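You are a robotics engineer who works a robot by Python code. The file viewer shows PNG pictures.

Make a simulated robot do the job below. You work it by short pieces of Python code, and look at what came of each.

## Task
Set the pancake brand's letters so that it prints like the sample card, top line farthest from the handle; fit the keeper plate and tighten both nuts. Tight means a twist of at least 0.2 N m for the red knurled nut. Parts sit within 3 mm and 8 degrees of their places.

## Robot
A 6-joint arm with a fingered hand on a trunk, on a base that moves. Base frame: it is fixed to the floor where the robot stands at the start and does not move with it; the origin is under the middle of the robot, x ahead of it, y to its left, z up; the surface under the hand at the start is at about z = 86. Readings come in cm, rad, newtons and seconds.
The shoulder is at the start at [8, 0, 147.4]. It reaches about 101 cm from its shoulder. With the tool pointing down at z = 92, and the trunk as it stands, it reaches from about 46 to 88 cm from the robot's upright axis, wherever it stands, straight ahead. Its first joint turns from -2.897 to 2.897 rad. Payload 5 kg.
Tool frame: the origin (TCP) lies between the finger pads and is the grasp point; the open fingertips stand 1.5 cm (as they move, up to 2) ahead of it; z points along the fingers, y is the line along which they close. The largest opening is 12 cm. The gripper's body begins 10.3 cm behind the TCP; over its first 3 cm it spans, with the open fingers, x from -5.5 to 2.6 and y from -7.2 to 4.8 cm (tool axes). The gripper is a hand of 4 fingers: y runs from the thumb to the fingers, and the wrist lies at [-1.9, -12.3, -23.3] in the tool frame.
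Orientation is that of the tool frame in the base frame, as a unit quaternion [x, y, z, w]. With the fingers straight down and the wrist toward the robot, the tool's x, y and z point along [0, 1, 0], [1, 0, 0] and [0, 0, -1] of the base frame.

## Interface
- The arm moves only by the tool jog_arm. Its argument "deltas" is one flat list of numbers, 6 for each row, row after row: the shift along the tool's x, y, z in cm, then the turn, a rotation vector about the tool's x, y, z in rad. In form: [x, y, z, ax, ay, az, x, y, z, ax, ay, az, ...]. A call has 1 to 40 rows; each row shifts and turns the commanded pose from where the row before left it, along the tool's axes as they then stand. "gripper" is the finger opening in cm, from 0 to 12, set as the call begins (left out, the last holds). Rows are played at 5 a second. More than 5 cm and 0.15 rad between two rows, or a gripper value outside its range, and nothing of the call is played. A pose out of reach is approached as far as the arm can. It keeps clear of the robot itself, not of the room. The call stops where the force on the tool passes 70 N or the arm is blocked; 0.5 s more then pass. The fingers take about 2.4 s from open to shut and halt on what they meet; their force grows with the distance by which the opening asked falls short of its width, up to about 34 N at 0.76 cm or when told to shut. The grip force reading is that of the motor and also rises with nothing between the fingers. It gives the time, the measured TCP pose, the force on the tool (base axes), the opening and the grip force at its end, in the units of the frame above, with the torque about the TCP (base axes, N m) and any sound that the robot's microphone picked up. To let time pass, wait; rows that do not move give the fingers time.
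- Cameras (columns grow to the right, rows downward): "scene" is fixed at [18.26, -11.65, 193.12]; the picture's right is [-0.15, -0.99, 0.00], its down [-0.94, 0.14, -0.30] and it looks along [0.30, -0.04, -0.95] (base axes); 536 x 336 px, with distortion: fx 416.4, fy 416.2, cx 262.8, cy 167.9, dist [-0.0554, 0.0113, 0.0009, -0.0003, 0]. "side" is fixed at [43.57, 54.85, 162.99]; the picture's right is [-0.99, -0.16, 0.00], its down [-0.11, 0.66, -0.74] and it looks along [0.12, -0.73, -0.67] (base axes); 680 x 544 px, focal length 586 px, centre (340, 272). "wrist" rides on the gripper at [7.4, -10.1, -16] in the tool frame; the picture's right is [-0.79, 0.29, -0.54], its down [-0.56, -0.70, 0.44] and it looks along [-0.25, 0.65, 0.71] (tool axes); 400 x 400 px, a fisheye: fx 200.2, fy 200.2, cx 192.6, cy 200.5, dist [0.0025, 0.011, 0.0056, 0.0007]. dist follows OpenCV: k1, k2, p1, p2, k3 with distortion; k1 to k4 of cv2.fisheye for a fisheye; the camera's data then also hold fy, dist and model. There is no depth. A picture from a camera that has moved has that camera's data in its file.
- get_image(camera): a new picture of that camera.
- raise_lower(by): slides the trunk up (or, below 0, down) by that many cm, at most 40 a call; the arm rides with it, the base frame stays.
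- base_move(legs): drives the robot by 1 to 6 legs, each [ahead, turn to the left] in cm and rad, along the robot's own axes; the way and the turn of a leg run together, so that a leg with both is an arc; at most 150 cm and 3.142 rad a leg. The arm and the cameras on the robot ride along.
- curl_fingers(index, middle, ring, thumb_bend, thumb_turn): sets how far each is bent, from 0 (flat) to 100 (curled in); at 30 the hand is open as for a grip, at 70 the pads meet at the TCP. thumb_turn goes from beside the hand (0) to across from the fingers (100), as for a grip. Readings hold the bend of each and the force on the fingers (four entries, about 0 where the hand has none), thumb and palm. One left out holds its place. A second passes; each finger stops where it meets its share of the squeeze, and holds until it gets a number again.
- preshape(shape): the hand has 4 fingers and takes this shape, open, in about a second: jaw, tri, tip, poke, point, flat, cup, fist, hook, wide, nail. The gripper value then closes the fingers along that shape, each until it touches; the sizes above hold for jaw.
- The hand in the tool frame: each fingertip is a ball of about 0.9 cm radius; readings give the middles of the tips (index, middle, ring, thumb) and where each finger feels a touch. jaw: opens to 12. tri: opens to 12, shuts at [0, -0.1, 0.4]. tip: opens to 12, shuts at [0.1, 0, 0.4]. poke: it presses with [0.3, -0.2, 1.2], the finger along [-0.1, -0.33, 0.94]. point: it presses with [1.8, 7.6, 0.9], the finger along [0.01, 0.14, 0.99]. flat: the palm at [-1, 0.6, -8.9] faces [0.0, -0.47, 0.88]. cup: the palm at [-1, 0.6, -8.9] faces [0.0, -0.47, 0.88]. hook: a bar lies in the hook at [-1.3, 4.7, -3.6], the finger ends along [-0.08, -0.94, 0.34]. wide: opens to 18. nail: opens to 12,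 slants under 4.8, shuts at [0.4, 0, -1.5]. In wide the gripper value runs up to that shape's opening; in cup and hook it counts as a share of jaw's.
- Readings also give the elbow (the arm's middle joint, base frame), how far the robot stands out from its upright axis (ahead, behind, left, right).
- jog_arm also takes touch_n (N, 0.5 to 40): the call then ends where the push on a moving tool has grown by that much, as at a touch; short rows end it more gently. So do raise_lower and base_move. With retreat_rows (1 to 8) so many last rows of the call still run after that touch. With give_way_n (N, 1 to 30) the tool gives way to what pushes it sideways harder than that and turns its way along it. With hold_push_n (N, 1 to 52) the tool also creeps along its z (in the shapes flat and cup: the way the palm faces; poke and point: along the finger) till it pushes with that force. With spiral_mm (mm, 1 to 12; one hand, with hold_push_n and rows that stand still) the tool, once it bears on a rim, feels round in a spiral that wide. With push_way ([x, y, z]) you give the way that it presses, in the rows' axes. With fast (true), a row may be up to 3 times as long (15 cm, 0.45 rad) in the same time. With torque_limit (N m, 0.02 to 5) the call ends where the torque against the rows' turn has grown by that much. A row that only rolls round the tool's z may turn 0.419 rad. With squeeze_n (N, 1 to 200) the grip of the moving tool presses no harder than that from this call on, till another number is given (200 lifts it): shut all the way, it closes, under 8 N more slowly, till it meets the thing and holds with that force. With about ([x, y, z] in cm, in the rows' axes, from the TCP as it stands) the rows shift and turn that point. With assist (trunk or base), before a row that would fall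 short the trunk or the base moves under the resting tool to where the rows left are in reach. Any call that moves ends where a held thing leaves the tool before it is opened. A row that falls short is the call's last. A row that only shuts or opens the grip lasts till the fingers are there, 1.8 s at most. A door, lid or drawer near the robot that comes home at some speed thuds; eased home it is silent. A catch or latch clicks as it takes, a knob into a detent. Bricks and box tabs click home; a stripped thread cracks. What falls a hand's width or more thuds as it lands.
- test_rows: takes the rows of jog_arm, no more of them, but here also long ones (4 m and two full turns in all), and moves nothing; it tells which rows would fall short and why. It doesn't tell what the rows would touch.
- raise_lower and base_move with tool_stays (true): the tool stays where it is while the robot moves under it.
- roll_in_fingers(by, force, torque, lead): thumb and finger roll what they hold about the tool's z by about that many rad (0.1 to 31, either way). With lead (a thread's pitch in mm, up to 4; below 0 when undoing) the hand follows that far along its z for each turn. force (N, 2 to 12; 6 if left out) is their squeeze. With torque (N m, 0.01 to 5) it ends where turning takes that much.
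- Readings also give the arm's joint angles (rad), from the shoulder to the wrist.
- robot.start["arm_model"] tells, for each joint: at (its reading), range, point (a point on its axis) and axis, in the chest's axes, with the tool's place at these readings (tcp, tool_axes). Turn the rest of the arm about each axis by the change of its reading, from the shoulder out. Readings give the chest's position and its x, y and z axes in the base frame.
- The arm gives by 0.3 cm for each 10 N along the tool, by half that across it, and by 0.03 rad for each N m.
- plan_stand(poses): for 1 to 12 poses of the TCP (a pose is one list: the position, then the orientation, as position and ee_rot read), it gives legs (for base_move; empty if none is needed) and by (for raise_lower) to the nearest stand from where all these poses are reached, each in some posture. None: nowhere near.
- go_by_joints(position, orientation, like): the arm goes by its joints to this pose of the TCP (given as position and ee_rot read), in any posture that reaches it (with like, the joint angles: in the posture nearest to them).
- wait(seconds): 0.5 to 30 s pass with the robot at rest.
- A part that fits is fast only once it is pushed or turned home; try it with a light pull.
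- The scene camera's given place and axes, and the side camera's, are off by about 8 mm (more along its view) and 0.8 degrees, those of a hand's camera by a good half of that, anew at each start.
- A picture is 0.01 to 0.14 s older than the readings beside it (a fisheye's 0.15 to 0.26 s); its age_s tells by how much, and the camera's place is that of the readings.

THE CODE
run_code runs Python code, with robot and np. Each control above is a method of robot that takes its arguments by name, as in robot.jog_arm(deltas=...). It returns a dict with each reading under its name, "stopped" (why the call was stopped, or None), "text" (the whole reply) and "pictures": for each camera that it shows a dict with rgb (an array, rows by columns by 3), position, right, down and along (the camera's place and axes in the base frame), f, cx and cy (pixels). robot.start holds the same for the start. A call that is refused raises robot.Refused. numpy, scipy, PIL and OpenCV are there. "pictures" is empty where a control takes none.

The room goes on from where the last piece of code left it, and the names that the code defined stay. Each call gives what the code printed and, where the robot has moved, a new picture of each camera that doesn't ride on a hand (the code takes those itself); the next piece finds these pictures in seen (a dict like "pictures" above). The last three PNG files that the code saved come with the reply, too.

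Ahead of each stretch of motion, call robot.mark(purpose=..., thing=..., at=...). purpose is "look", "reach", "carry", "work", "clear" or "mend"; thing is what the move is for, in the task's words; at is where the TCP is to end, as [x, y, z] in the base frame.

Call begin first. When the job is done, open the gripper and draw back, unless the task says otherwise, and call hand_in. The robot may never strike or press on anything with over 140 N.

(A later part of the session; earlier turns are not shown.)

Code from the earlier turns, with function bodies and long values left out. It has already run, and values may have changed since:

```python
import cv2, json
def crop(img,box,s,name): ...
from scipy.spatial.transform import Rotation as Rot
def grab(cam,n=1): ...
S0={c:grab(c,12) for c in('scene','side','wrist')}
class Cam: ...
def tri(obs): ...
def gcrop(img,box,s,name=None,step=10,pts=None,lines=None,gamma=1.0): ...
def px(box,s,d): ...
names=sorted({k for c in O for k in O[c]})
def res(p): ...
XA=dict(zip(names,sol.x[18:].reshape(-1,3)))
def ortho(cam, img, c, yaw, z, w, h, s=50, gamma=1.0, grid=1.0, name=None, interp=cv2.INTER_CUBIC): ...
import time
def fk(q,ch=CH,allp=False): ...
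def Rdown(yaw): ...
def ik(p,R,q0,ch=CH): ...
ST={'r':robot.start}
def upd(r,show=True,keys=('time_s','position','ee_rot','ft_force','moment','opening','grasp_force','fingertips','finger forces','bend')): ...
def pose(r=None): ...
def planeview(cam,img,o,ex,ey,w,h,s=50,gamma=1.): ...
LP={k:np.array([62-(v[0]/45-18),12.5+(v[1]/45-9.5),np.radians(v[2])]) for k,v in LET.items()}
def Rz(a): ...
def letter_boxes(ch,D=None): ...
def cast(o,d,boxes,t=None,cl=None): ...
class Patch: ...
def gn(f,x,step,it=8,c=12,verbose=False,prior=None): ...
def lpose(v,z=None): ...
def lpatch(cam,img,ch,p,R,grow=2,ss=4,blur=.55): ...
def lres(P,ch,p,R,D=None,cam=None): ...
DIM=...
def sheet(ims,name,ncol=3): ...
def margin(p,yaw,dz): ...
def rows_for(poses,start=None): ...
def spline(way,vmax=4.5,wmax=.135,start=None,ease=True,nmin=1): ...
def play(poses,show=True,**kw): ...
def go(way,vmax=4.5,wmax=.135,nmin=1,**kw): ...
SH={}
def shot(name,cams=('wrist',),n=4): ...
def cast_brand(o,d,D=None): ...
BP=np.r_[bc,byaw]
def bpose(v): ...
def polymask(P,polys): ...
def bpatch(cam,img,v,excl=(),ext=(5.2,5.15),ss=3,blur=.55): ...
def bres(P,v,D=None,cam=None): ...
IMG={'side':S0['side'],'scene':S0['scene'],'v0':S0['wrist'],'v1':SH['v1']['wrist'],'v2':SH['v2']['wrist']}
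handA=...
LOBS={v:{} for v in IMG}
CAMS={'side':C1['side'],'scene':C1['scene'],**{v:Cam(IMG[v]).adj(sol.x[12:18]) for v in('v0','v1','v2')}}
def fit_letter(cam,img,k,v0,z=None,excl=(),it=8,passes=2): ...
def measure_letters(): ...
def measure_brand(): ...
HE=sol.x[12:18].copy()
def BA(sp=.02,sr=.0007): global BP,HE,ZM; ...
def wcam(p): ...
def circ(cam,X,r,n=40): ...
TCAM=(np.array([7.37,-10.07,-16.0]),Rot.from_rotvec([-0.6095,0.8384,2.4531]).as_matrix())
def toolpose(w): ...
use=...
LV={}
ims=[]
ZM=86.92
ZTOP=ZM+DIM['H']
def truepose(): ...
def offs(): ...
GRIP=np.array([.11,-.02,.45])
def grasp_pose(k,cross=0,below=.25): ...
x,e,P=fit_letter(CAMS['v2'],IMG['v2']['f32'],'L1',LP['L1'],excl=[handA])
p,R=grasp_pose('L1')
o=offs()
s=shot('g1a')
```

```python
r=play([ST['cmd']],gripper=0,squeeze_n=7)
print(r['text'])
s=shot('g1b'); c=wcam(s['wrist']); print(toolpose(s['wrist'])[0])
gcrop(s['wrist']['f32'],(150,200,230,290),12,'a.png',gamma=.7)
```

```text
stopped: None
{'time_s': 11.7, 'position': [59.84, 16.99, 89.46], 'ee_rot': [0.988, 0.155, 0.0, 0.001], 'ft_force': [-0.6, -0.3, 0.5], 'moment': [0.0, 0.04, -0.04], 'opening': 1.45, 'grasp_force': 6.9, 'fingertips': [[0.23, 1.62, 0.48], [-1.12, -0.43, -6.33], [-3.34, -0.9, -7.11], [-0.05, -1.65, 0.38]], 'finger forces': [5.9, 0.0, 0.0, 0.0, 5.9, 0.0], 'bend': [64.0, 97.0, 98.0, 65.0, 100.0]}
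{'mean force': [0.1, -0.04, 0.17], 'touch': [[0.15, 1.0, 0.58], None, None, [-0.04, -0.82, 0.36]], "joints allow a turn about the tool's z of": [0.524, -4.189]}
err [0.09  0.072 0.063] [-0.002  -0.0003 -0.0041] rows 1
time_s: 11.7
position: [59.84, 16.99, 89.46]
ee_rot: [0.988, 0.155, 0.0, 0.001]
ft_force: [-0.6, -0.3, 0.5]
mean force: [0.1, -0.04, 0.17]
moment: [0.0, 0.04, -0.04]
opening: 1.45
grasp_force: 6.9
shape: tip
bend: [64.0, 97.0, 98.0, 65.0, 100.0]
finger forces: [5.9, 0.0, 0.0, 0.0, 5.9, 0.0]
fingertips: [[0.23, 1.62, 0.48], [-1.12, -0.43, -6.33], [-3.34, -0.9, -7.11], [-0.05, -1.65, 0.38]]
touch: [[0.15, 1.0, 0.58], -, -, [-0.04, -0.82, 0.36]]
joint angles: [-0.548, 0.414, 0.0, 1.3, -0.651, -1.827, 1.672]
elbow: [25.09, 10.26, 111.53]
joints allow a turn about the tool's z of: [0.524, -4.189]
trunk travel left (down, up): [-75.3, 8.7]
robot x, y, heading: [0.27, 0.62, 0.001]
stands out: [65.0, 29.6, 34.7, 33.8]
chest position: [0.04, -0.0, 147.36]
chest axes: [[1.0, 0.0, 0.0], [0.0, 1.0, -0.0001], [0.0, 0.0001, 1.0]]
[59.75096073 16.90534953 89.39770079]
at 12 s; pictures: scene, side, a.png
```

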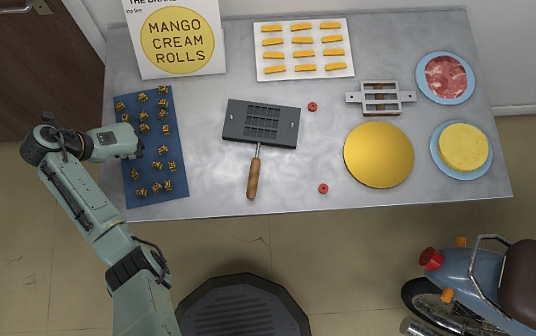

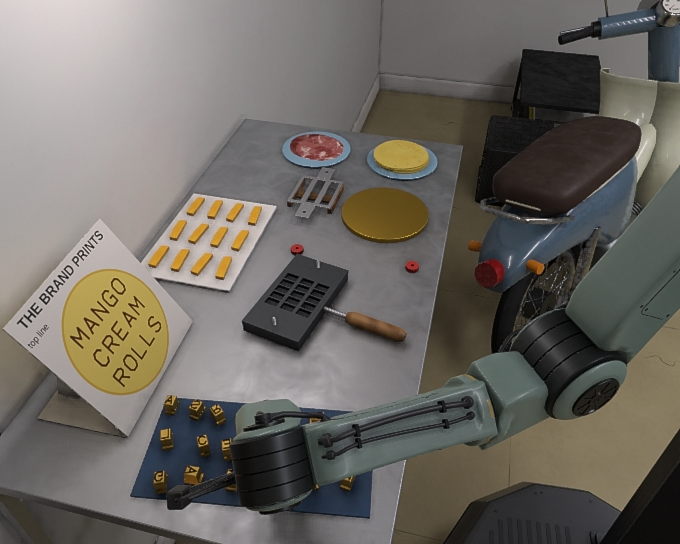

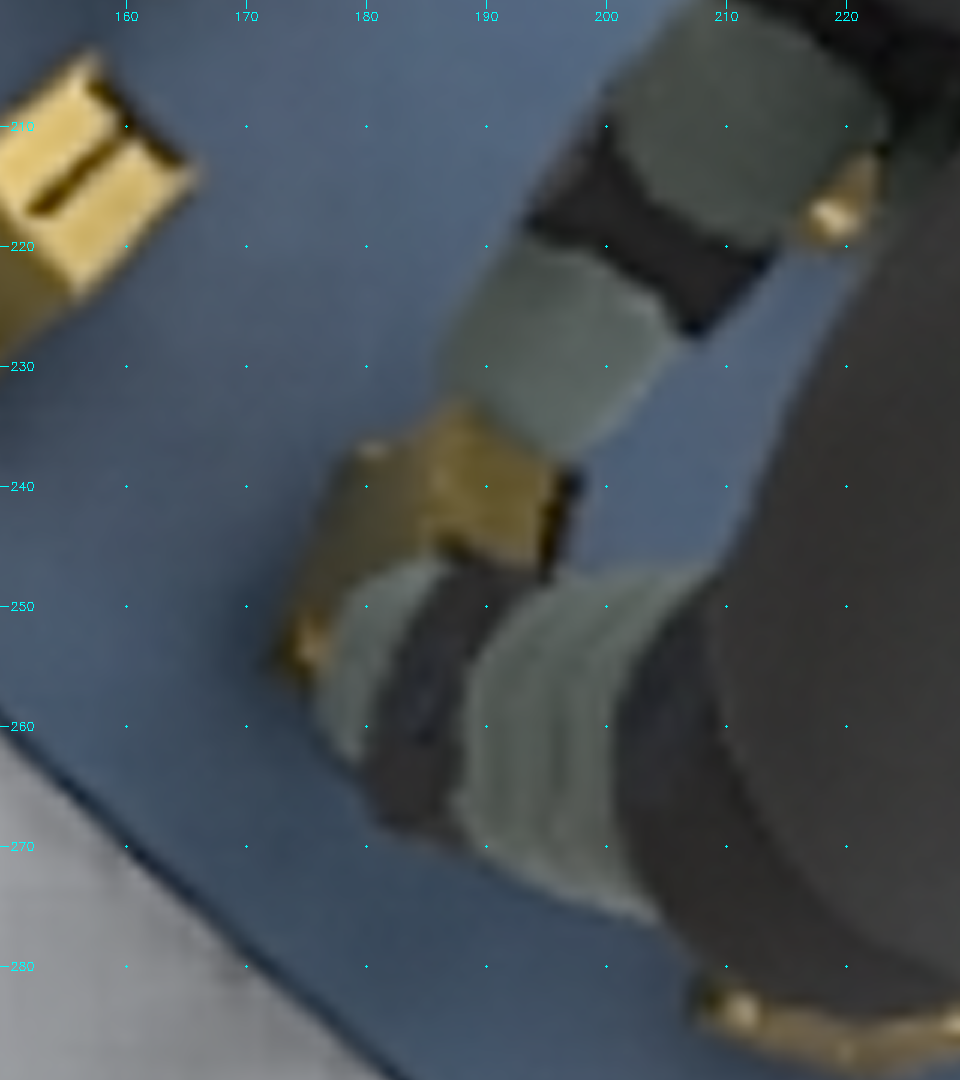

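```python
def pocket(r,c,b=None):
    p,R=bpose(BP if b is None else b); return p+R@np.array([(c-2)*1.8,(1-r)*3.2,0]),R
HT=2.43 # true height of a letter's body
def place_pose(r,c,cross=0,up=.7,below=.1):
    p,_=pocket(r,c); R=Rdown(BP[3]+cross*np.pi/2); return p+[0,0,up+HT-below]-R@GRIP,R
p,R=place_pose(2,2); p0,R0=ST['cmd']
robot.mark(purpose='carry',thing='letter L',at=list(p-[0,0,1.4]))
d=p-p0; d[2]=0
def Rmix(R0,R1,f): return Rot.from_rotvec(f*Rot.from_matrix(R1@R0.T).as_rotvec()).as_matrix()@R0
r=go([(p0+[0,0,3.2],R0),(p0+d*.15+[0,0,5.6],Rmix(R0,R,.15)),(p0+d*.9+[0,0,5.4],Rmix(R0,R,.95)),(p,R)],vmax=4.0)
s=shot('h1',('wrist','side'),6); print(toolpose(s['wrist'])[0]-p)
gcrop(s['wrist']['f32'],(130,190,250,300),10,'a.png',gamma=.7)
uv=CAMS['side'].proj(pose()[0]);gcrop(s['side']['f32'],(int(uv[0])-50,int(uv[1])-45,int(uv[0])+50,int(uv[1])+35),12,'b.png',gamma=.7)
```

```text
stopped: None
{'time_s': 14.7, 'position': [59.98, -17.84, 92.14], 'ee_rot': [0.803, 0.596, 0.002, -0.001], 'ft_force': [0.0, -0.5, -0.4], 'moment': [0.0, 0.01, 0.0], 'opening': 1.55, 'grasp_force': 6.7, 'fingertips': [[0.23, 1.62, 0.48], [-1.14, -0.29, -7.03], [-3.41, -0.5, -7.66], [-0.05, -1.65, 0.38]], 'finger forces': [5.9, 0.1, 0.1, 0.0, 6.3, 0.0], 'bend': [65.0, 100.0, 100.0, 65.0, 100.0]}
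{'touch': [[0.2, 1.01, 0.58], None, None, [-0.07, -0.82, 0.58]], "joints allow a turn about the tool's z of": [1.92, -2.967]}
err [-0.007  0.031 -0.036] [ 0.004  -0.002  -0.0056] rows 13
[-0.07786231  0.04143331  0.18728544]
at 15 s; pictures: scene, side, a.png, b.png
```

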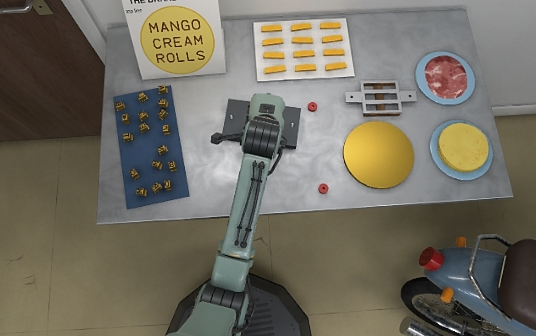

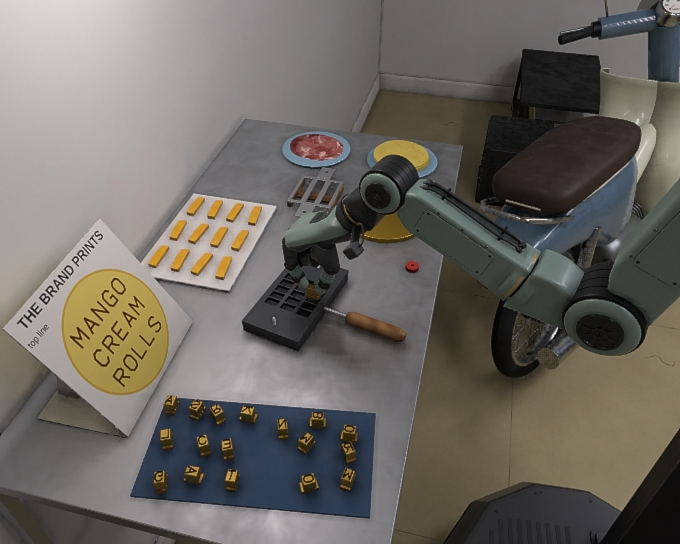

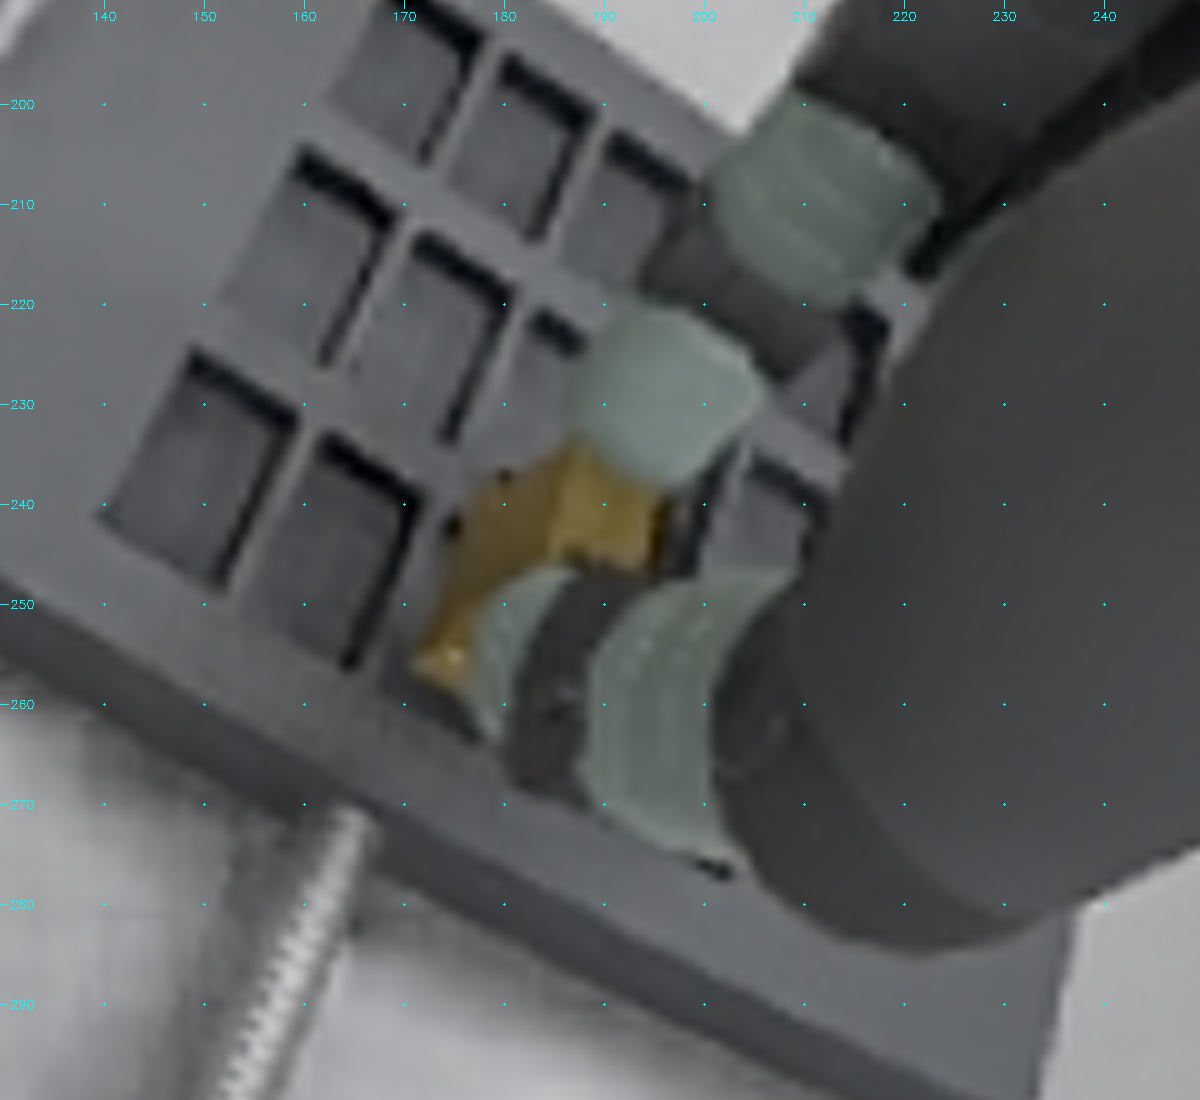

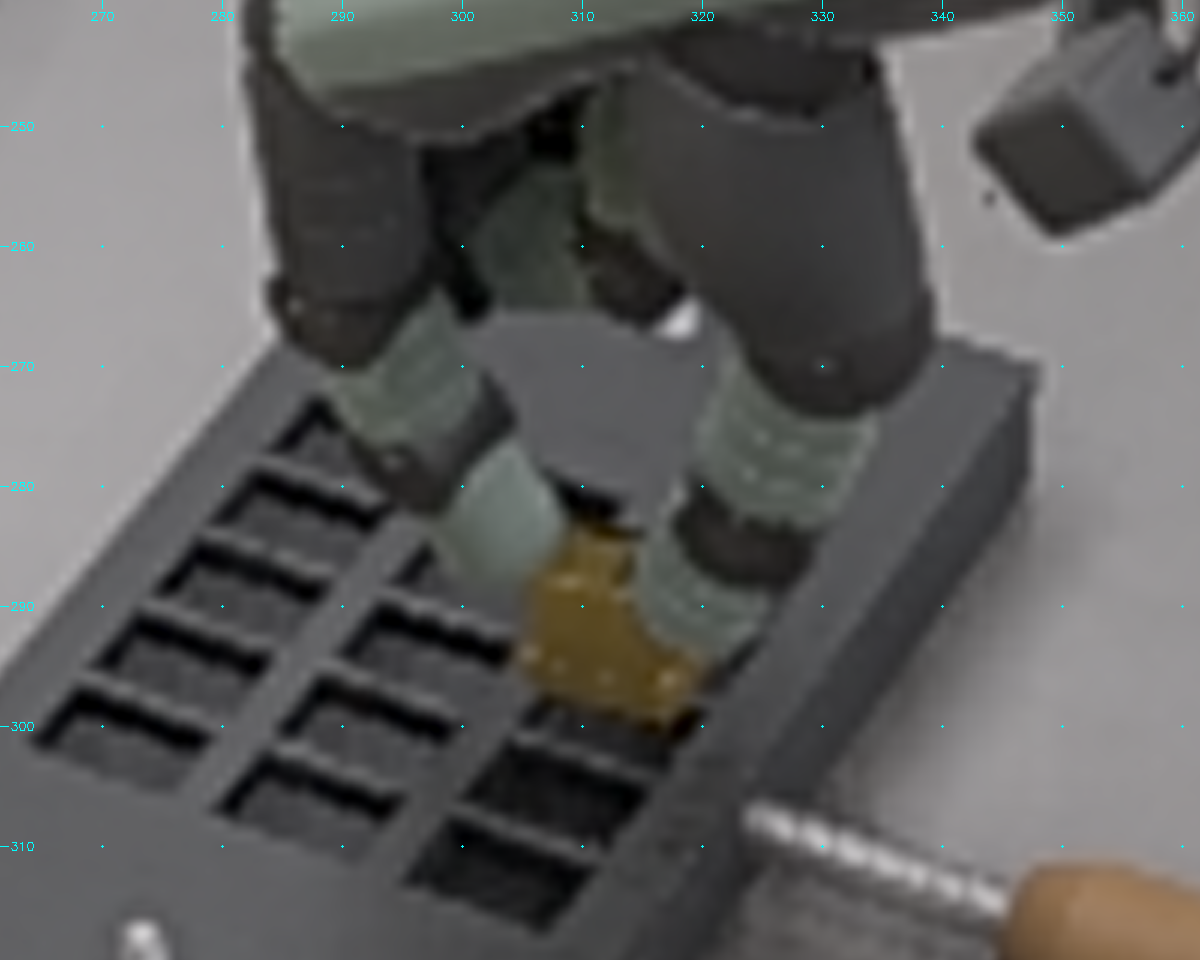

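```python
DIM.update(l=1.77)
HANDL=[[(185.5,231),(187,223),(192,219),(192,214),(200,206),(207,197),(215,180),(240,160),(300,200),(226,216),(221,219),(215,221),(207,229),(204,234),(198,239.5),(192,238),(188,233)],
       [(175.5,257),(177.5,250),(183,245.5),(189,244.5),(197,246),(207,245),(213,232),(220,218),(240,195),(300,200),(300,290),(222,288),(204,279),(187,272),(180,270),(177.5,264)]]
SEATED={}   # (row,col) -> char
ZSEAT=-.75+(HT-DIM['H'])   # model origin of a seated letter under the brand's top
def seated_boxes(skip=None):
    B=[]
    for (r,c),ch in SEATED.items():
        if (r,c)==skip: continue
        o=np.array([(c-2)*1.8,(1-r)*3.2,ZSEAT])
        for cc,h,yaw,k in letter_boxes(ch): B.append((np.array(cc)+o,h,yaw,tuple(30+i for i in k)))
    return B
BK=[10,15,16,17,18,19,0,11,12,13,14,20]; SK=[31,32,33,34,35,36,37]; LK=[1,2,3,4,5,6,7]
def scene_cast(P,b,cam=None,skip=None):
    o,d=P.rays(*bpose(b),cam); t,cl=cast_brand(o,d)
    if SEATED: t,cl=cast(o,d,seated_boxes(skip),t,cl)
    return t,cl
def solve_cl(P,cl,ks):
    pres=set(np.unique(cl)); ks=[k for k in ks if k in pres]; A=P.cover(cl,ks)
    if hasattr(P,'grad'): A=np.concatenate([A,P.grad],-1)
    return P.solve(A.astype(float)).ravel()
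def hull_poly(cam,pts,grow=1.5):
    uv=cam.proj(pts); a=np.linspace(0,2*np.pi,12,endpoint=False); q=(uv[:,None]+grow*np.c_[np.cos(a),np.sin(a)]).reshape(-1,2)
    return cv2.convexHull(q.astype(np.float32))[:,0]
def lcorners(p,R,g=0.): return np.array([[x*(.7+g),y*(l+g),z] for x in(-1,1) for y in(-1,1) for l,z in((1.2,-.1-g),(1.2,.45),(.9,2.3+g))])@R.T+p
def fit_brand(cam,img,b0,excl,free=(0,1,2,3)):
    P=bpatch(cam,img,b0,excl); free=list(free); st=np.array([.04,.04,.04,.005])
    def f(x):
        b=np.array(b0,float); b[free]=x; return solve_cl(P,scene_cast(P,b)[1],BK+SK)
    x,e,sd=gn(f,np.array(b0)[free],st[free],it=8,c=7); b=np.array(b0,float); b[free]=x; return b,e,P
def held_pose(x,tp,tR,cross=0):
    # x: place of the letter's top centre in the tool frame, and small turns about tool axes
    Rl=Rot.from_rotvec(x[3:6]).as_matrix()@np.diag([-1.,1,-1])@Rz(-cross*np.pi/2)
    R=tR@Rl; return tp+tR@x[:3]-R@np.array([0,0,DIM['H']]),R
def caps_polys(cam,tp,tR,tips):
    i,t=np.array(tips[0]),np.array(tips[3]); out=[]
    for chain in([(i,.8),(i+[.15,1.25,-1.5],1.05),(i+[.3,2.6,-4],1.2)],[(t,.95),(t+[0,-.35,-1.8],1.15),(t+[0,-1.6,-4.6],1.5)]):
        for (a,ra),(b,rb) in zip(chain[:-1],chain[1:]):
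            q=np.r_[circ(cam,tp+tR@a,ra,16),circ(cam,tp+tR@b,rb,16)]; out.append(cv2.convexHull(q.astype(np.float32))[:,0])
    return out
def fit_held(views,ch,tp,tR,x0,cross=0,psd=(.2,.05,.2,.06,.12,.1)):
    Ps=[]
    for cam,img,b,excl in views:
        poly=hull_poly(cam,lcorners(*held_pose(x0,tp,tR,cross)),3); P=Patch(cam,img,np.r_[poly.min(0)-3,poly.max(0)+4],5,.55); P.mask=polymask(P,[poly])
        for q in excl: P.mask&=~polymask(P,[q])
        P.bg=scene_cast(P,b) if b is not None else (np.full(len(P.dc),1e9,np.float32),np.zeros(len(P.dc),np.int32)); Ps.append(P)
    LB=letter_boxes(ch)
    def f(x):
        out=[]
        for P in Ps:
            o,d=P.rays(*held_pose(x,tp,tR,cross)); t,cl=cast(o,d,LB,P.bg[0].copy(),P.bg[1].copy()); out.append(solve_cl(P,cl,BK+SK+LK))
        return np.concatenate(out)
    x,e,sd=gn(f,x0,[.03]*3+[.025]*3,it=10,c=8,prior=(np.array(x0,float),np.array(psd)/2.5)); return x,e,sd,Ps
def x0_from(r,top=None):
    t=r.get('touch'); tips=np.array(r['fingertips'])
    y=((tips[0][1]-.65)+(tips[3][1]+.85))/2-.0
    return np.array([.11,y,.5 if top is None else top,0,0,0])
s=SH['h1']; tp,tR=toolpose(s['wrist']); cw=wcam(s['wrist']); x0=x0_from(s['r'])
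t0=time.time()
b,e,Pb=fit_brand(cw,s['wrist']['f32'],BP,HANDL+[hull_poly(cw,lcorners(*held_pose(x0,tp,tR),.2))]); print('brand',np.round(b,3),np.round(b-BP,3),e,time.time()-t0)
vw=(cw,s['wrist']['f32'],b,HANDL); vs=(CAMS['side'],s['side']['f32'],BP,caps_polys(CAMS['side'],tp,tR,s['r']['fingertips']))
ims=[Pb.show(4)]
for V in([vw],[vw,vs]):
    x,e,sd,Ps=fit_held(V,'L',tp,tR,x0); pl,Rl=held_pose(x,tp,tR); pk,Rk=pocket(2,2,b)
    print(np.round(x,3),round(e,1),np.round(sd,3),'foot-pocket',np.round(Rk.T@(pl-pk),3),np.round(np.degrees(Rot.from_matrix(Rk.T@Rl).as_rotvec()),1)); ims+=[P.show(9) for P in Ps]
sheet(ims,'a.png',1)
```

```text
brand [ 63.038 -18.972  88.607  -0.291] [-0.028 -0.302 -0.089 -0.003] 6.0205088652078915 4.276689767837524
[-0.063  0.092  0.406  0.047  0.035 -0.046] 10.2 [0.03  0.03  0.064 0.027 0.015 0.023] foot-pocket [-0.219 -0.131  1.274] [-2.6  2.4  2.6]
[-0.098  0.093  0.595  0.042  0.045 -0.03 ] 9.9 [0.025 0.027 0.041 0.021 0.014 0.021] foot-pocket [-0.208 -0.119  1.086] [-2.3  3.   1.6]
at 15 s; pictures: a.png
```

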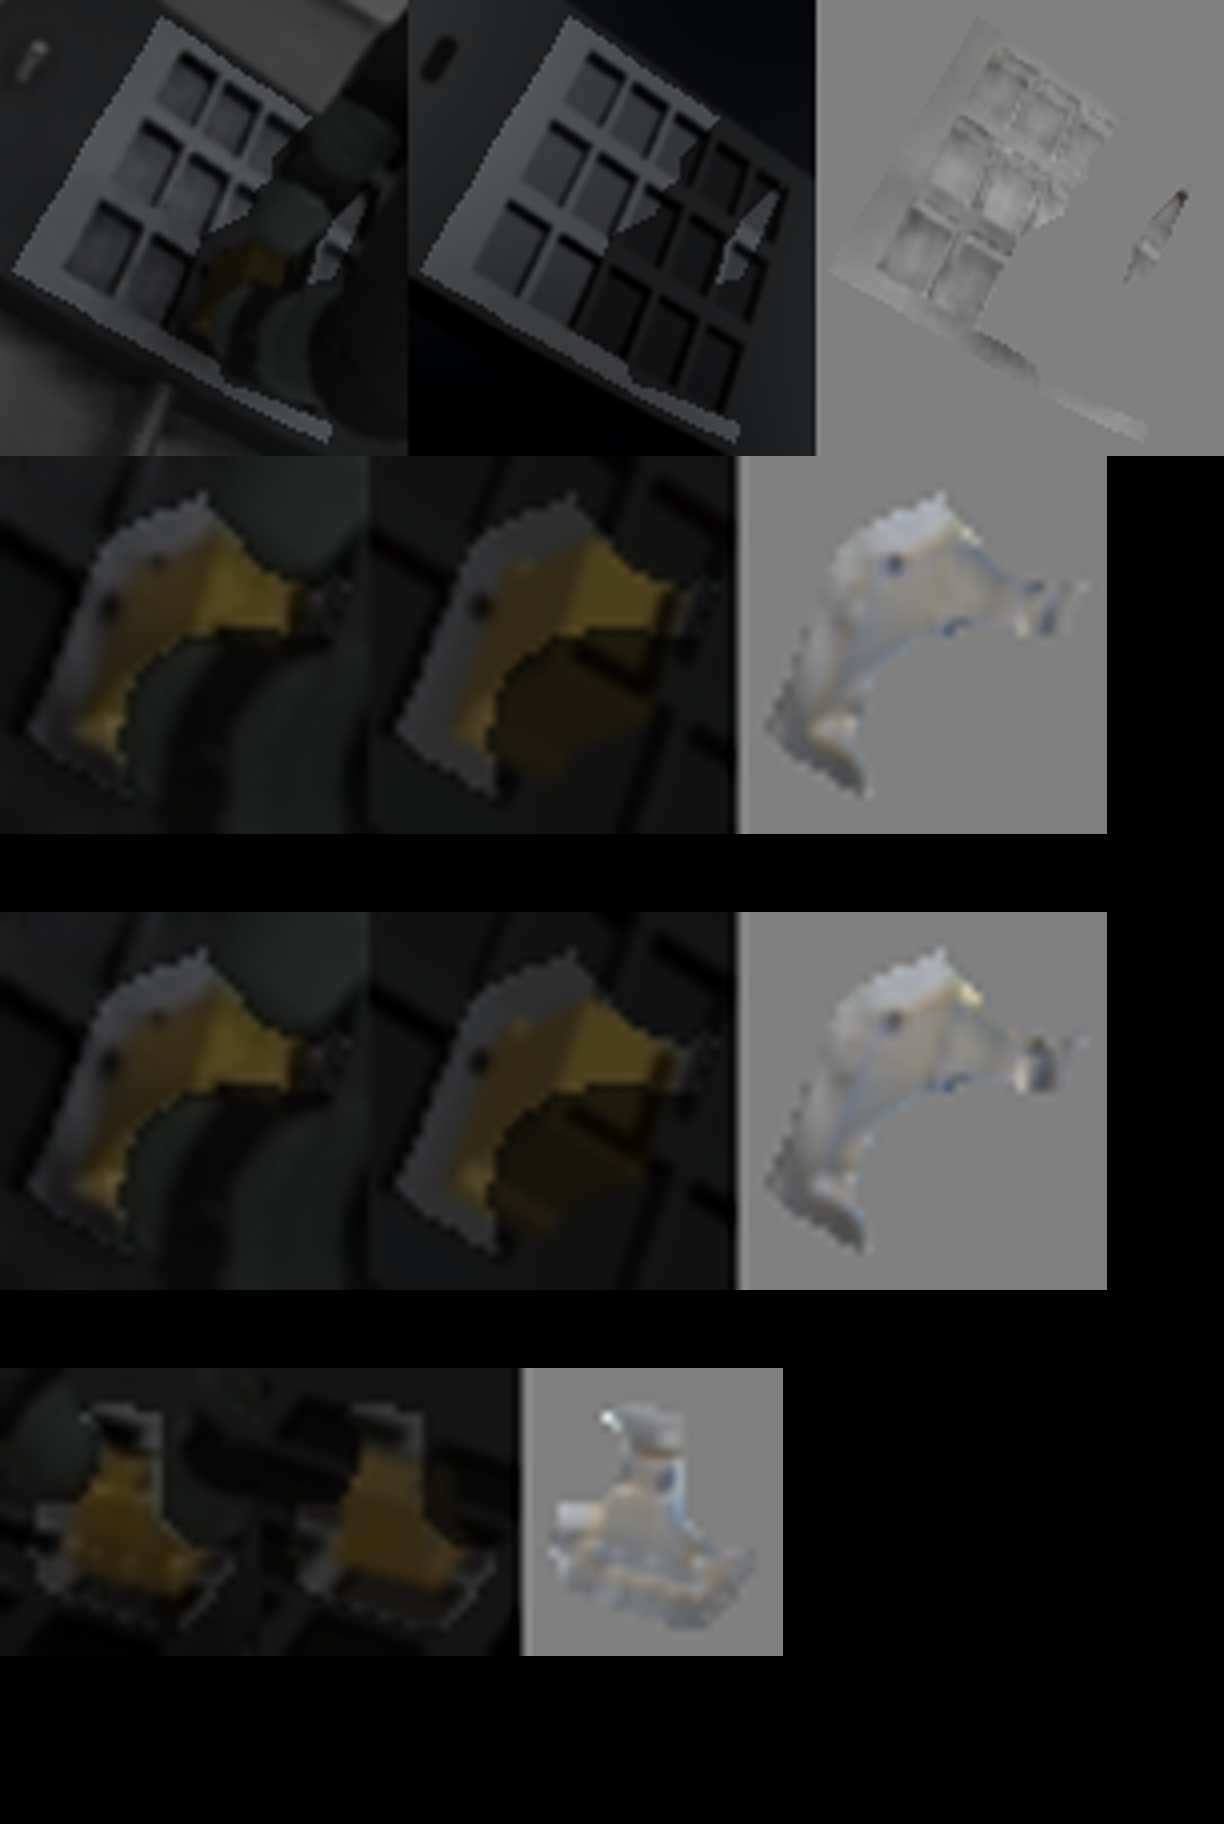

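```python
print(SH['h1']['wrist']['age_s'],SH['h1']['wrist']['position'])
for i in range(3):
    w=grab('wrist',1); print(w['age_s'],w['position'],w['along'],np.abs(w['f32']-SH['h1']['wrist']['f32'])[190:260,130:200].mean())
s=shot('h1b',('wrist','side'),6); tp,tR=toolpose(s['wrist']); cw=wcam(s['wrist'])
b,e,Pb=fit_brand(cw,s['wrist']['f32'],BP,HANDL+[hull_poly(cw,lcorners(*held_pose(x0,tp,tR),.2))]); print('brand',np.round(b,3),np.round(b-BP,3),e)
for n in('g1a','g1b'):
    c=wcam(SH[n]['wrist'])
    print(n,[ (k,np.round(fit_letter(c,SH[n]['wrist']['f32'],k,LP[k])[0]-LP[k],2).tolist()) for k in('T','E','A2')])
tips=np.array(s['r']['fingertips'])@tR.T+tp; uv=CAMS['side'].proj(tp)
gcrop(s['side']['f32'],(int(uv[0])-50,int(uv[1])-45,int(uv[0])+50,int(uv[1])+35),12,'b.png',gamma=.7,lines=[circ(CAMS['side'],tips[0],.68),circ(CAMS['side'],tips[3],.87)])
```

```text
0.231 [ 52.35  -7.96 108.4 ]
0.231 [ 52.35  -7.96 108.4 ] [ 0.554  -0.4265 -0.715 ] 0.6653968
0.231 [ 52.35  -7.96 108.4 ] [ 0.554  -0.4265 -0.715 ] 1.6157368
0.231 [ 52.35  -7.96 108.4 ] [ 0.554  -0.4265 -0.715 ] 2.1235147
brand [ 63.041 -18.973  88.604  -0.291] [-0.026 -0.303 -0.092 -0.003] 6.089675059925768
g1a [('T', [-0.21, 0.05, 0.0]), ('E', [-0.24, 0.12, 0.01]), ('A2', [-0.26, 0.06, -0.0])]
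g1b [('T', [-0.14, -0.14, 0.01]), ('E', [-0.14, -0.15, 0.02]), ('A2', [-0.11, -0.13, -0.0])]
at 15 s; pictures: b.png
```

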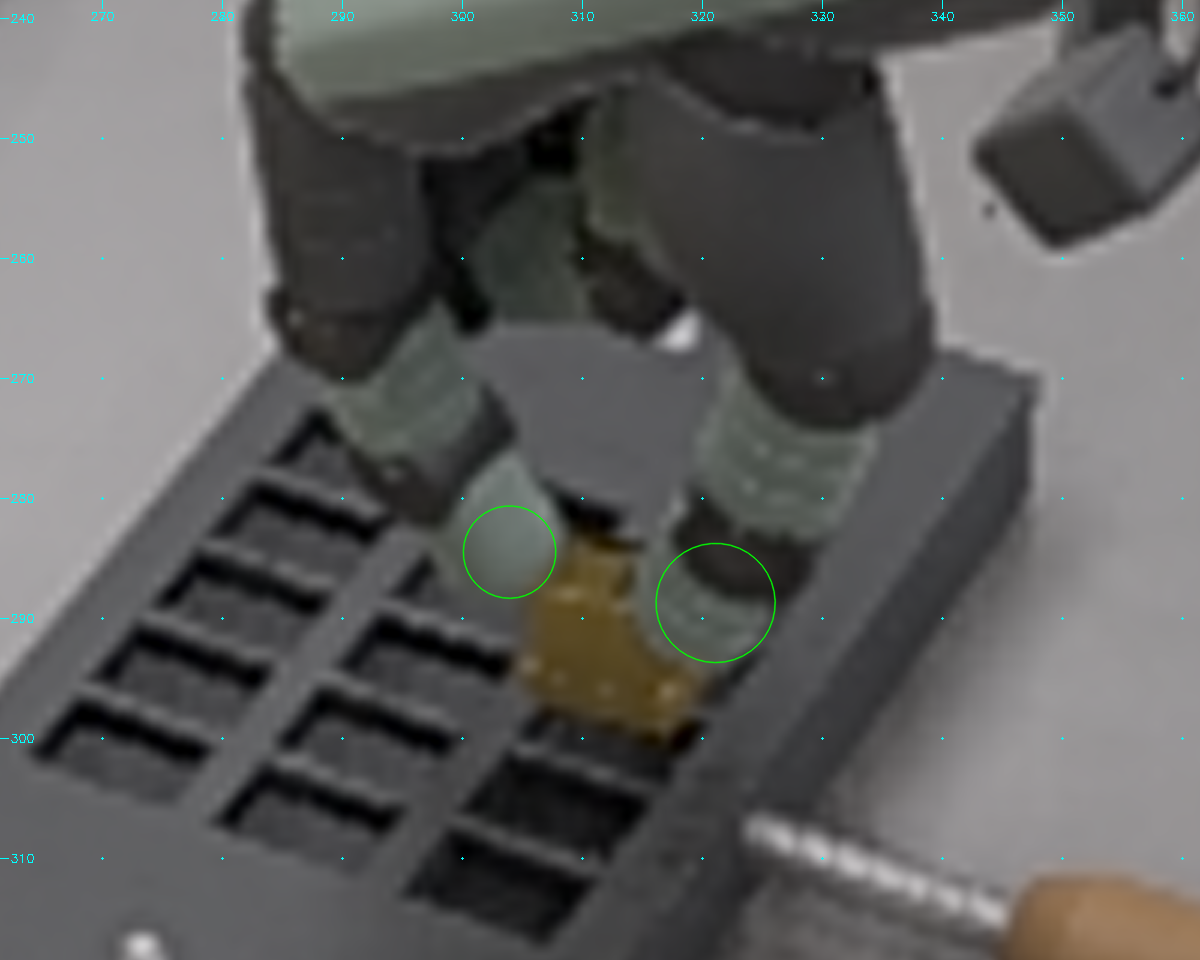

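```python
r=upd(robot.wait(seconds=.5))
s=shot('h1c',('wrist','side'),6); tp,tR=toolpose(s['wrist']); cw=wcam(s['wrist']); print(tp,ST['cmd'][0])
b,e,Pb=fit_brand(cw,s['wrist']['f32'],BP,HANDL+[hull_poly(cw,lcorners(*held_pose(x0,tp,tR),.2))]); print('brand',np.round(b,3),np.round(b-BP,3),e)
vw=(cw,s['wrist']['f32'],b,HANDL); vs=(CAMS['side'],s['side']['f32'],BP,caps_polys(CAMS['side'],tp,tR,s['r']['fingertips']))
for V in([vw],[vw,vs],[vs]):
    x,e,sd,Ps=fit_held(V,'L',tp,tR,x0); pl,Rl=held_pose(x,tp,tR); pk,Rk=pocket(2,2,b if V[0] is vw else BP)
    print(np.round(x,3),round(e,1),np.round(sd,3),'foot-pocket',np.round(Rk.T@(pl-pk),3),np.round(np.degrees(Rot.from_matrix(Rk.T@Rl).as_rotvec()),1))
gcrop(s['wrist']['f32'],(150,210,220,275),16,'a.png',gamma=.6)
```

```text
stopped: None
{'time_s': 15.2, 'position': [59.98, -17.87, 92.11], 'ee_rot': [0.803, 0.595, 0.002, 0.001], 'ft_force': [0.2, 0.4, 0.2], 'moment': [0.02, 0.02, 0.01], 'opening': 1.55, 'grasp_force': 6.5, 'fingertips': [[0.23, 1.62, 0.48], [-1.14, -0.29, -7.03], [-3.41, -0.5, -7.66], [-0.05, -1.65, 0.38]], 'finger forces': [5.9, 0.0, 0.0, 0.0, 6.3, 0.1], 'bend': [65.0, 100.0, 100.0, 65.0, 100.0]}
{'mean force': [-0.19, -0.1, -0.62], 'touch': [[0.22, 1.03, 0.59], None, None, [0.01, -0.79, 0.45]]}
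[ 59.91893701 -17.88588819  92.3577633 ] [ 59.98658983 -17.87126925  92.17607598]
brand [ 63.1   -18.742  88.822  -0.29 ] [ 0.034 -0.072  0.126 -0.002] 6.621650241266243
[-0.061  0.081  0.437  0.045  0.037 -0.052] 11.7 [0.03  0.031 0.064 0.026 0.014 0.022] foot-pocket [ 0.065 -0.107  1.022] [-2.5  2.4  2.7]
[-0.127  0.128  0.669  0.029  0.055 -0.032] 10.7 [0.023 0.027 0.041 0.021 0.014 0.019] foot-pocket [ 0.092 -0.025  0.79 ] [-1.6  3.4  1.6]
[ 0.225  0.082  0.584  0.058 -0.055 -0.042] 8.2 [0.072 0.029 0.068 0.026 0.035 0.038] foot-pocket [ 0.023 -0.074  1.005] [-3.3 -2.9  2.1]
at 15 s; pictures: scene, side, a.png
```

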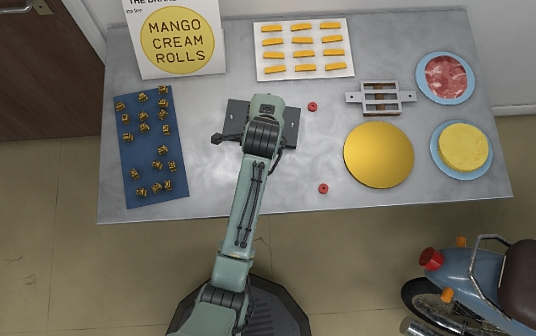

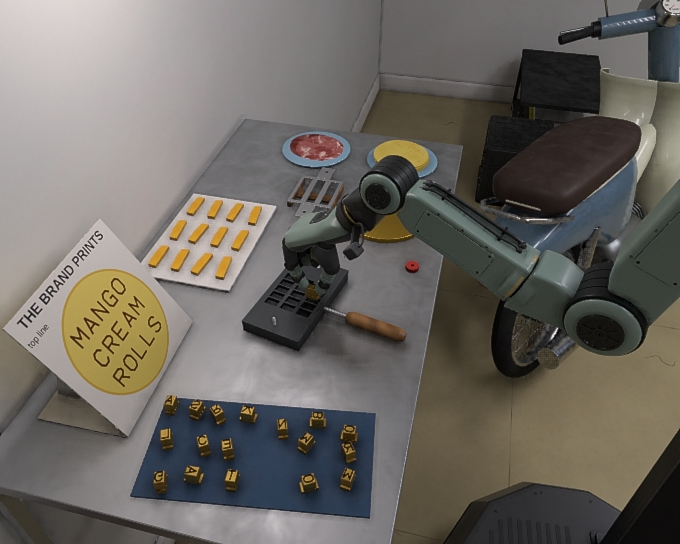

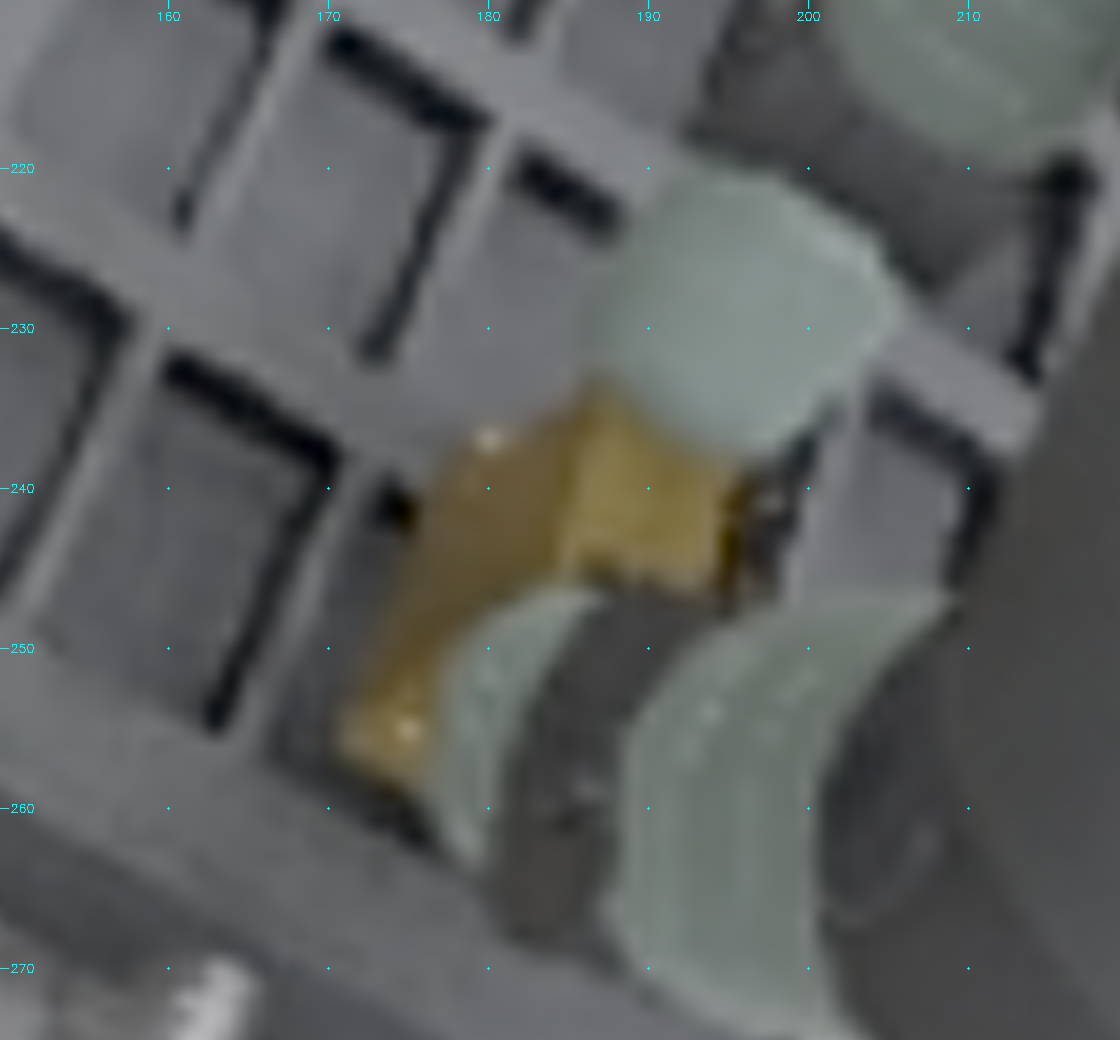

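```python
p0,R0=ST['cmd']; Rk=pocket(2,2)[1]
R=Rz(np.radians(-1.5))@R0; p=p0+Rk@np.array([-.06,.07,0])+(R0-R)@GRIP
poses=[(p-[0,0,z],R) for z in(.25,.5,.7,.9,1.1,1.25,1.4,1.55)]
r=play(poses,touch_n=3)
print(r['text'].split('\n')[0:2])
s=shot('p1',('wrist','side'),4)
gcrop(s['wrist']['f32'],(150,210,220,275),12,'a.png',gamma=.6)
uv=CAMS['side'].proj(pose()[0]);gcrop(s['side']['f32'],(int(uv[0])-40,int(uv[1])-30,int(uv[0])+40,int(uv[1])+30),12,'b.png',gamma=.7)
```

```text
stopped: stopped in row 8: the force on the tool changed by as much as was asked; the commanded pose now lies on the row's line, as far along as the tool got
{'time_s': 17.6, 'position': [60.1, -17.7, 90.84], 'ee_rot': [0.808, 0.589, 0.002, 0.0], 'ft_force': [-0.9, 0.5, 0.5], 'moment': [-0.01, -0.02, 0.0], 'opening': 1.55, 'grasp_force': 7.0, 'fingertips': [[0.24, 1.67, 0.4], [-1.14, -0.29, -7.03], [-3.41, -0.5, -7.66], [-0.05, -1.65, 0.38]], 'finger forces': [5.8, 0.0, 0.0, 0.0, 6.2, 0.0], 'bend': [65.0, 100.0, 100.0, 65.0, 100.0]}
{'touch': [[0.13, 1.02, 0.68], None, None, [0.01, -0.76, 0.52]], "joints allow a turn about the tool's z of": [1.92, -2.793], 'stopped in row 8': "the force on the tool changed by as much as was asked; the commanded pose now lies on the row's line, as far along as the tool got"}
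err [0.032 0.133 0.214] [ 0.0024 -0.0032  0.0034] rows 8
['time_s: 17.6', 'position: [60.1, -17.7, 90.84]']
at 18 s; pictures: scene, side, a.png, b.png
```

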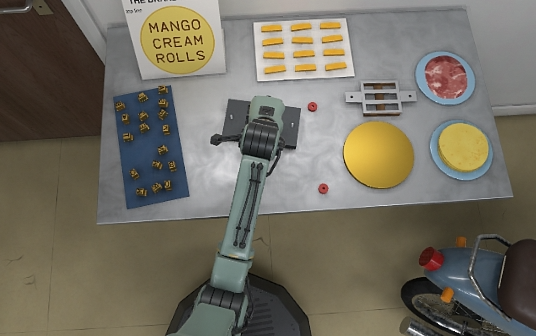

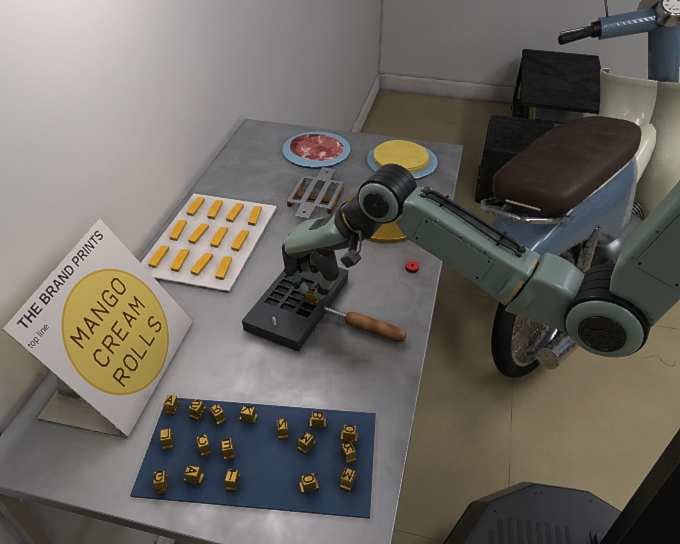

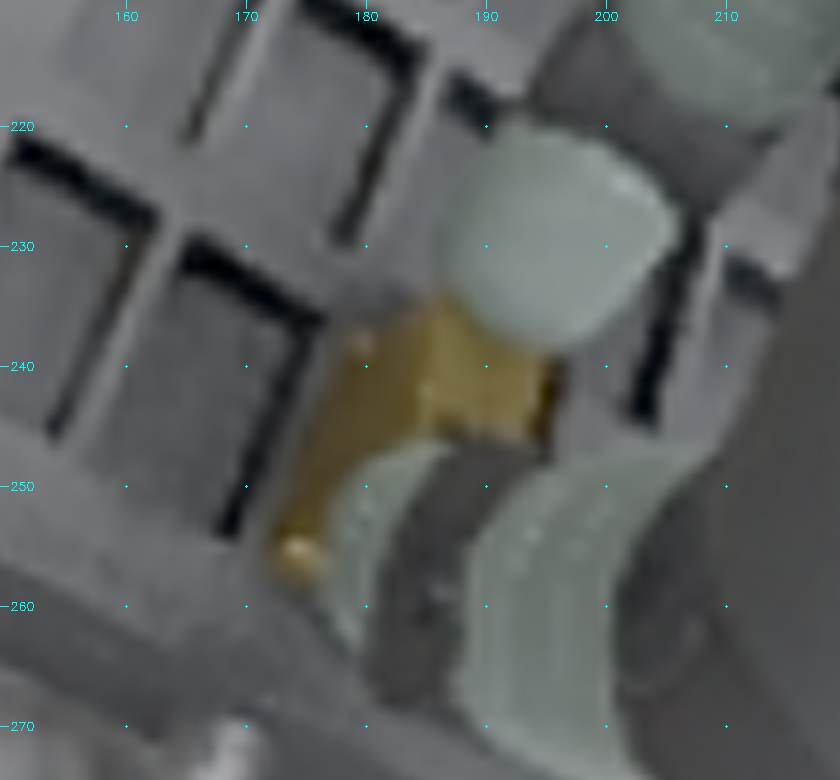

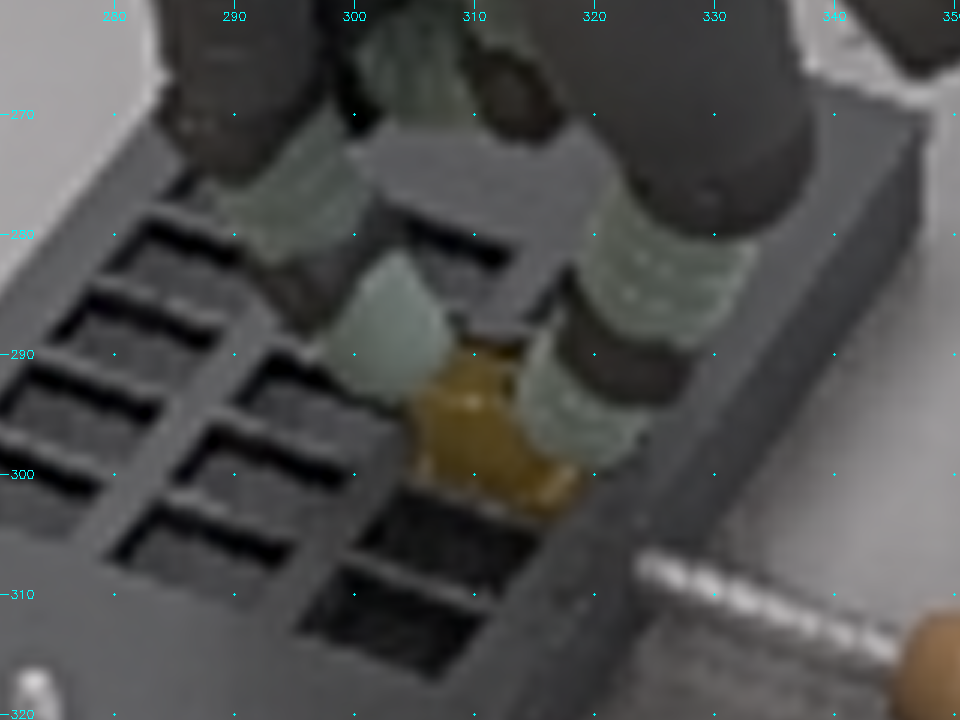

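```python
def onpath(poses,start,p):
    best=None; prev=start
    for q in poses:
        d=q[0]-prev[0]; f=np.clip((p-prev[0])@d/max(d@d,1e-9),0,1); c=prev[0]+f*d; e=np.linalg.norm(c-p)
        if best is None or e<best[0]-1e-6: best=(e,c,Rmix(prev[1],q[1],f))
        prev=q
    return best[1],best[2]
ST['cmd']=onpath(poses,(p0,R0),pose()[0]); print(ST['cmd'][0])
def play(poses,show=True,**kw):
    st=ST['cmd']; r=robot.jog_arm(deltas=rows_for(poses),**kw); upd(r,False)
    if any(k in kw for k in('hold_push_n','give_way_n')): ST['cmd']=pose(r)
    elif r['stopped'] is None: ST['cmd']=poses[-1]
    else: ST['cmd']=onpath(poses,st,pose(r)[0])
    if show:
        p,R=pose(r); print('t',r['time_s'],'stop:',r['stopped'],'| pos',r['position'],'err',np.round(p-poses[-1][0],2),np.round(Rot.from_matrix(R@poses[-1][1].T).as_rotvec(),3),'rows',len(poses))
        print('   F',r.get('mean force',r['ft_force']),'open',r['opening'],'ff',r['finger forces'],'touch',r.get('touch'),'tips',r['fingertips'][0],r['fingertips'][3],'chest',r['chest position'][2],[ (k,r[k]) for k in r if 'sound' in k or 'short' in k])
    return r
def chk(way):
    ps=spline(way); r=robot.test_rows(deltas=rows_for(ps)); return r['text'][:400]
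for k,cr in[('L2',0),('A2',1),('G',-1),('R1',-1),('C',-1),('S',2),('S',0),('A1',0),('N',0)]:
    p,R=grasp_pose(k,cr); print(k,cr,round(np.degrees(np.arctan2(R[1,1],R[0,1]))),chk([(ST['cmd'][0]+[0,0,4],ST['cmd'][1]),(p+[0,0,3.5],R),(p,R)]))
```

```text
[ 60.06785229 -17.83328777  90.84      ]
L2 0 -69 every row is in reach
fingertips at the last pose, as now bent (base frame): [[76.4, 11.5, 88.8], [74.5, 12.8, 96.2], [72.3, 12.2, 96.9], [75.1, 14.4, 88.9]]
A2 1 -90 would fall short: row 14 (row 14: the arm is stretched; short by 0.9 cm and 0.0 rad; the last pose is in reach with the trunk moved by -5.0 cm; with assist the robot looks for a place from which the rows are in reach)
fingertips at the last pose, as now bent (base frame): [[70.1, 16.2, 88.8], [68.8, 18.1, 96.2], [66.5, 18.3, 96.9], [69.9, 19.4, 88.9]]
G -1 19 every row is in reach
fingertips at the last pose, as now bent (base frame): [[75.6, 20.0, 88.8], [74.2, 18.1, 96.2], [74.8, 15.9, 96.9], [72.6, 18.7, 88.9]]
R1 -1 46 every row is in reach
fingertips at the last pose, as now bent (base frame): [[70.8, 9.0, 88.8], [70.5, 6.7, 96.2], [72.0, 5.0, 96.9], [68.8, 6.5, 88.9]]
C -1 29 every row is in reach
fingertips at the last pose, as now bent (base frame): [[71.5, 14.0, 88.8], [70.5, 11.9, 96.2], [71.4, 9.8, 96.9], [68.8, 12.2, 88.9]]
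S 2 79 every row is in reach
fingertips at the last pose, as now bent (base frame): [[73.3, 9.0, 88.8], [74.2, 6.9, 96.2], [76.4, 6.3, 96.9], [72.9, 5.9, 88.9]]
S 0 -101 would fall short: row 14, 15 (row 14: the arm is stretched; short by 2.0 cm and 0.017 rad; the last pose is in reach with the trunk moved by -5.0 cm; with assist the robot looks for a place from which the rows are in reach)
fingertips at the last pose, as now bent (base frame): [[72.9, 5.8, 88.8], [72.0, 7.9, 96.2], [69.7, 8.6, 96.9], [73.3, 9.0, 88.9]]
A1 0 -91 would fall short: row 12, 13, 14 (row 12: the arm is stretched; short by 1.4 cm and 0.052 rad; the last pose is in reach with the trunk moved by -10.0 cm; with assist the robot looks for a place from which the rows are in reach)
fingertips at the last pose, as now bent (base frame): [[77.5, 5.5, 88.8], [76.3, 7.5, 96.2], [74.0, 7.7, 96.9], [77.4, 8.7, 88.9]]
N 0 -75 every row is in reach
fingertips at the last pose, as now bent (base frame): [[60.0, 7.0, 88.8], [58.3, 8.5, 96.2], [56.0, 8.1, 96.9], [59.0, 10.1, 88.9]]
at 18 s; pictures: scene, side
```

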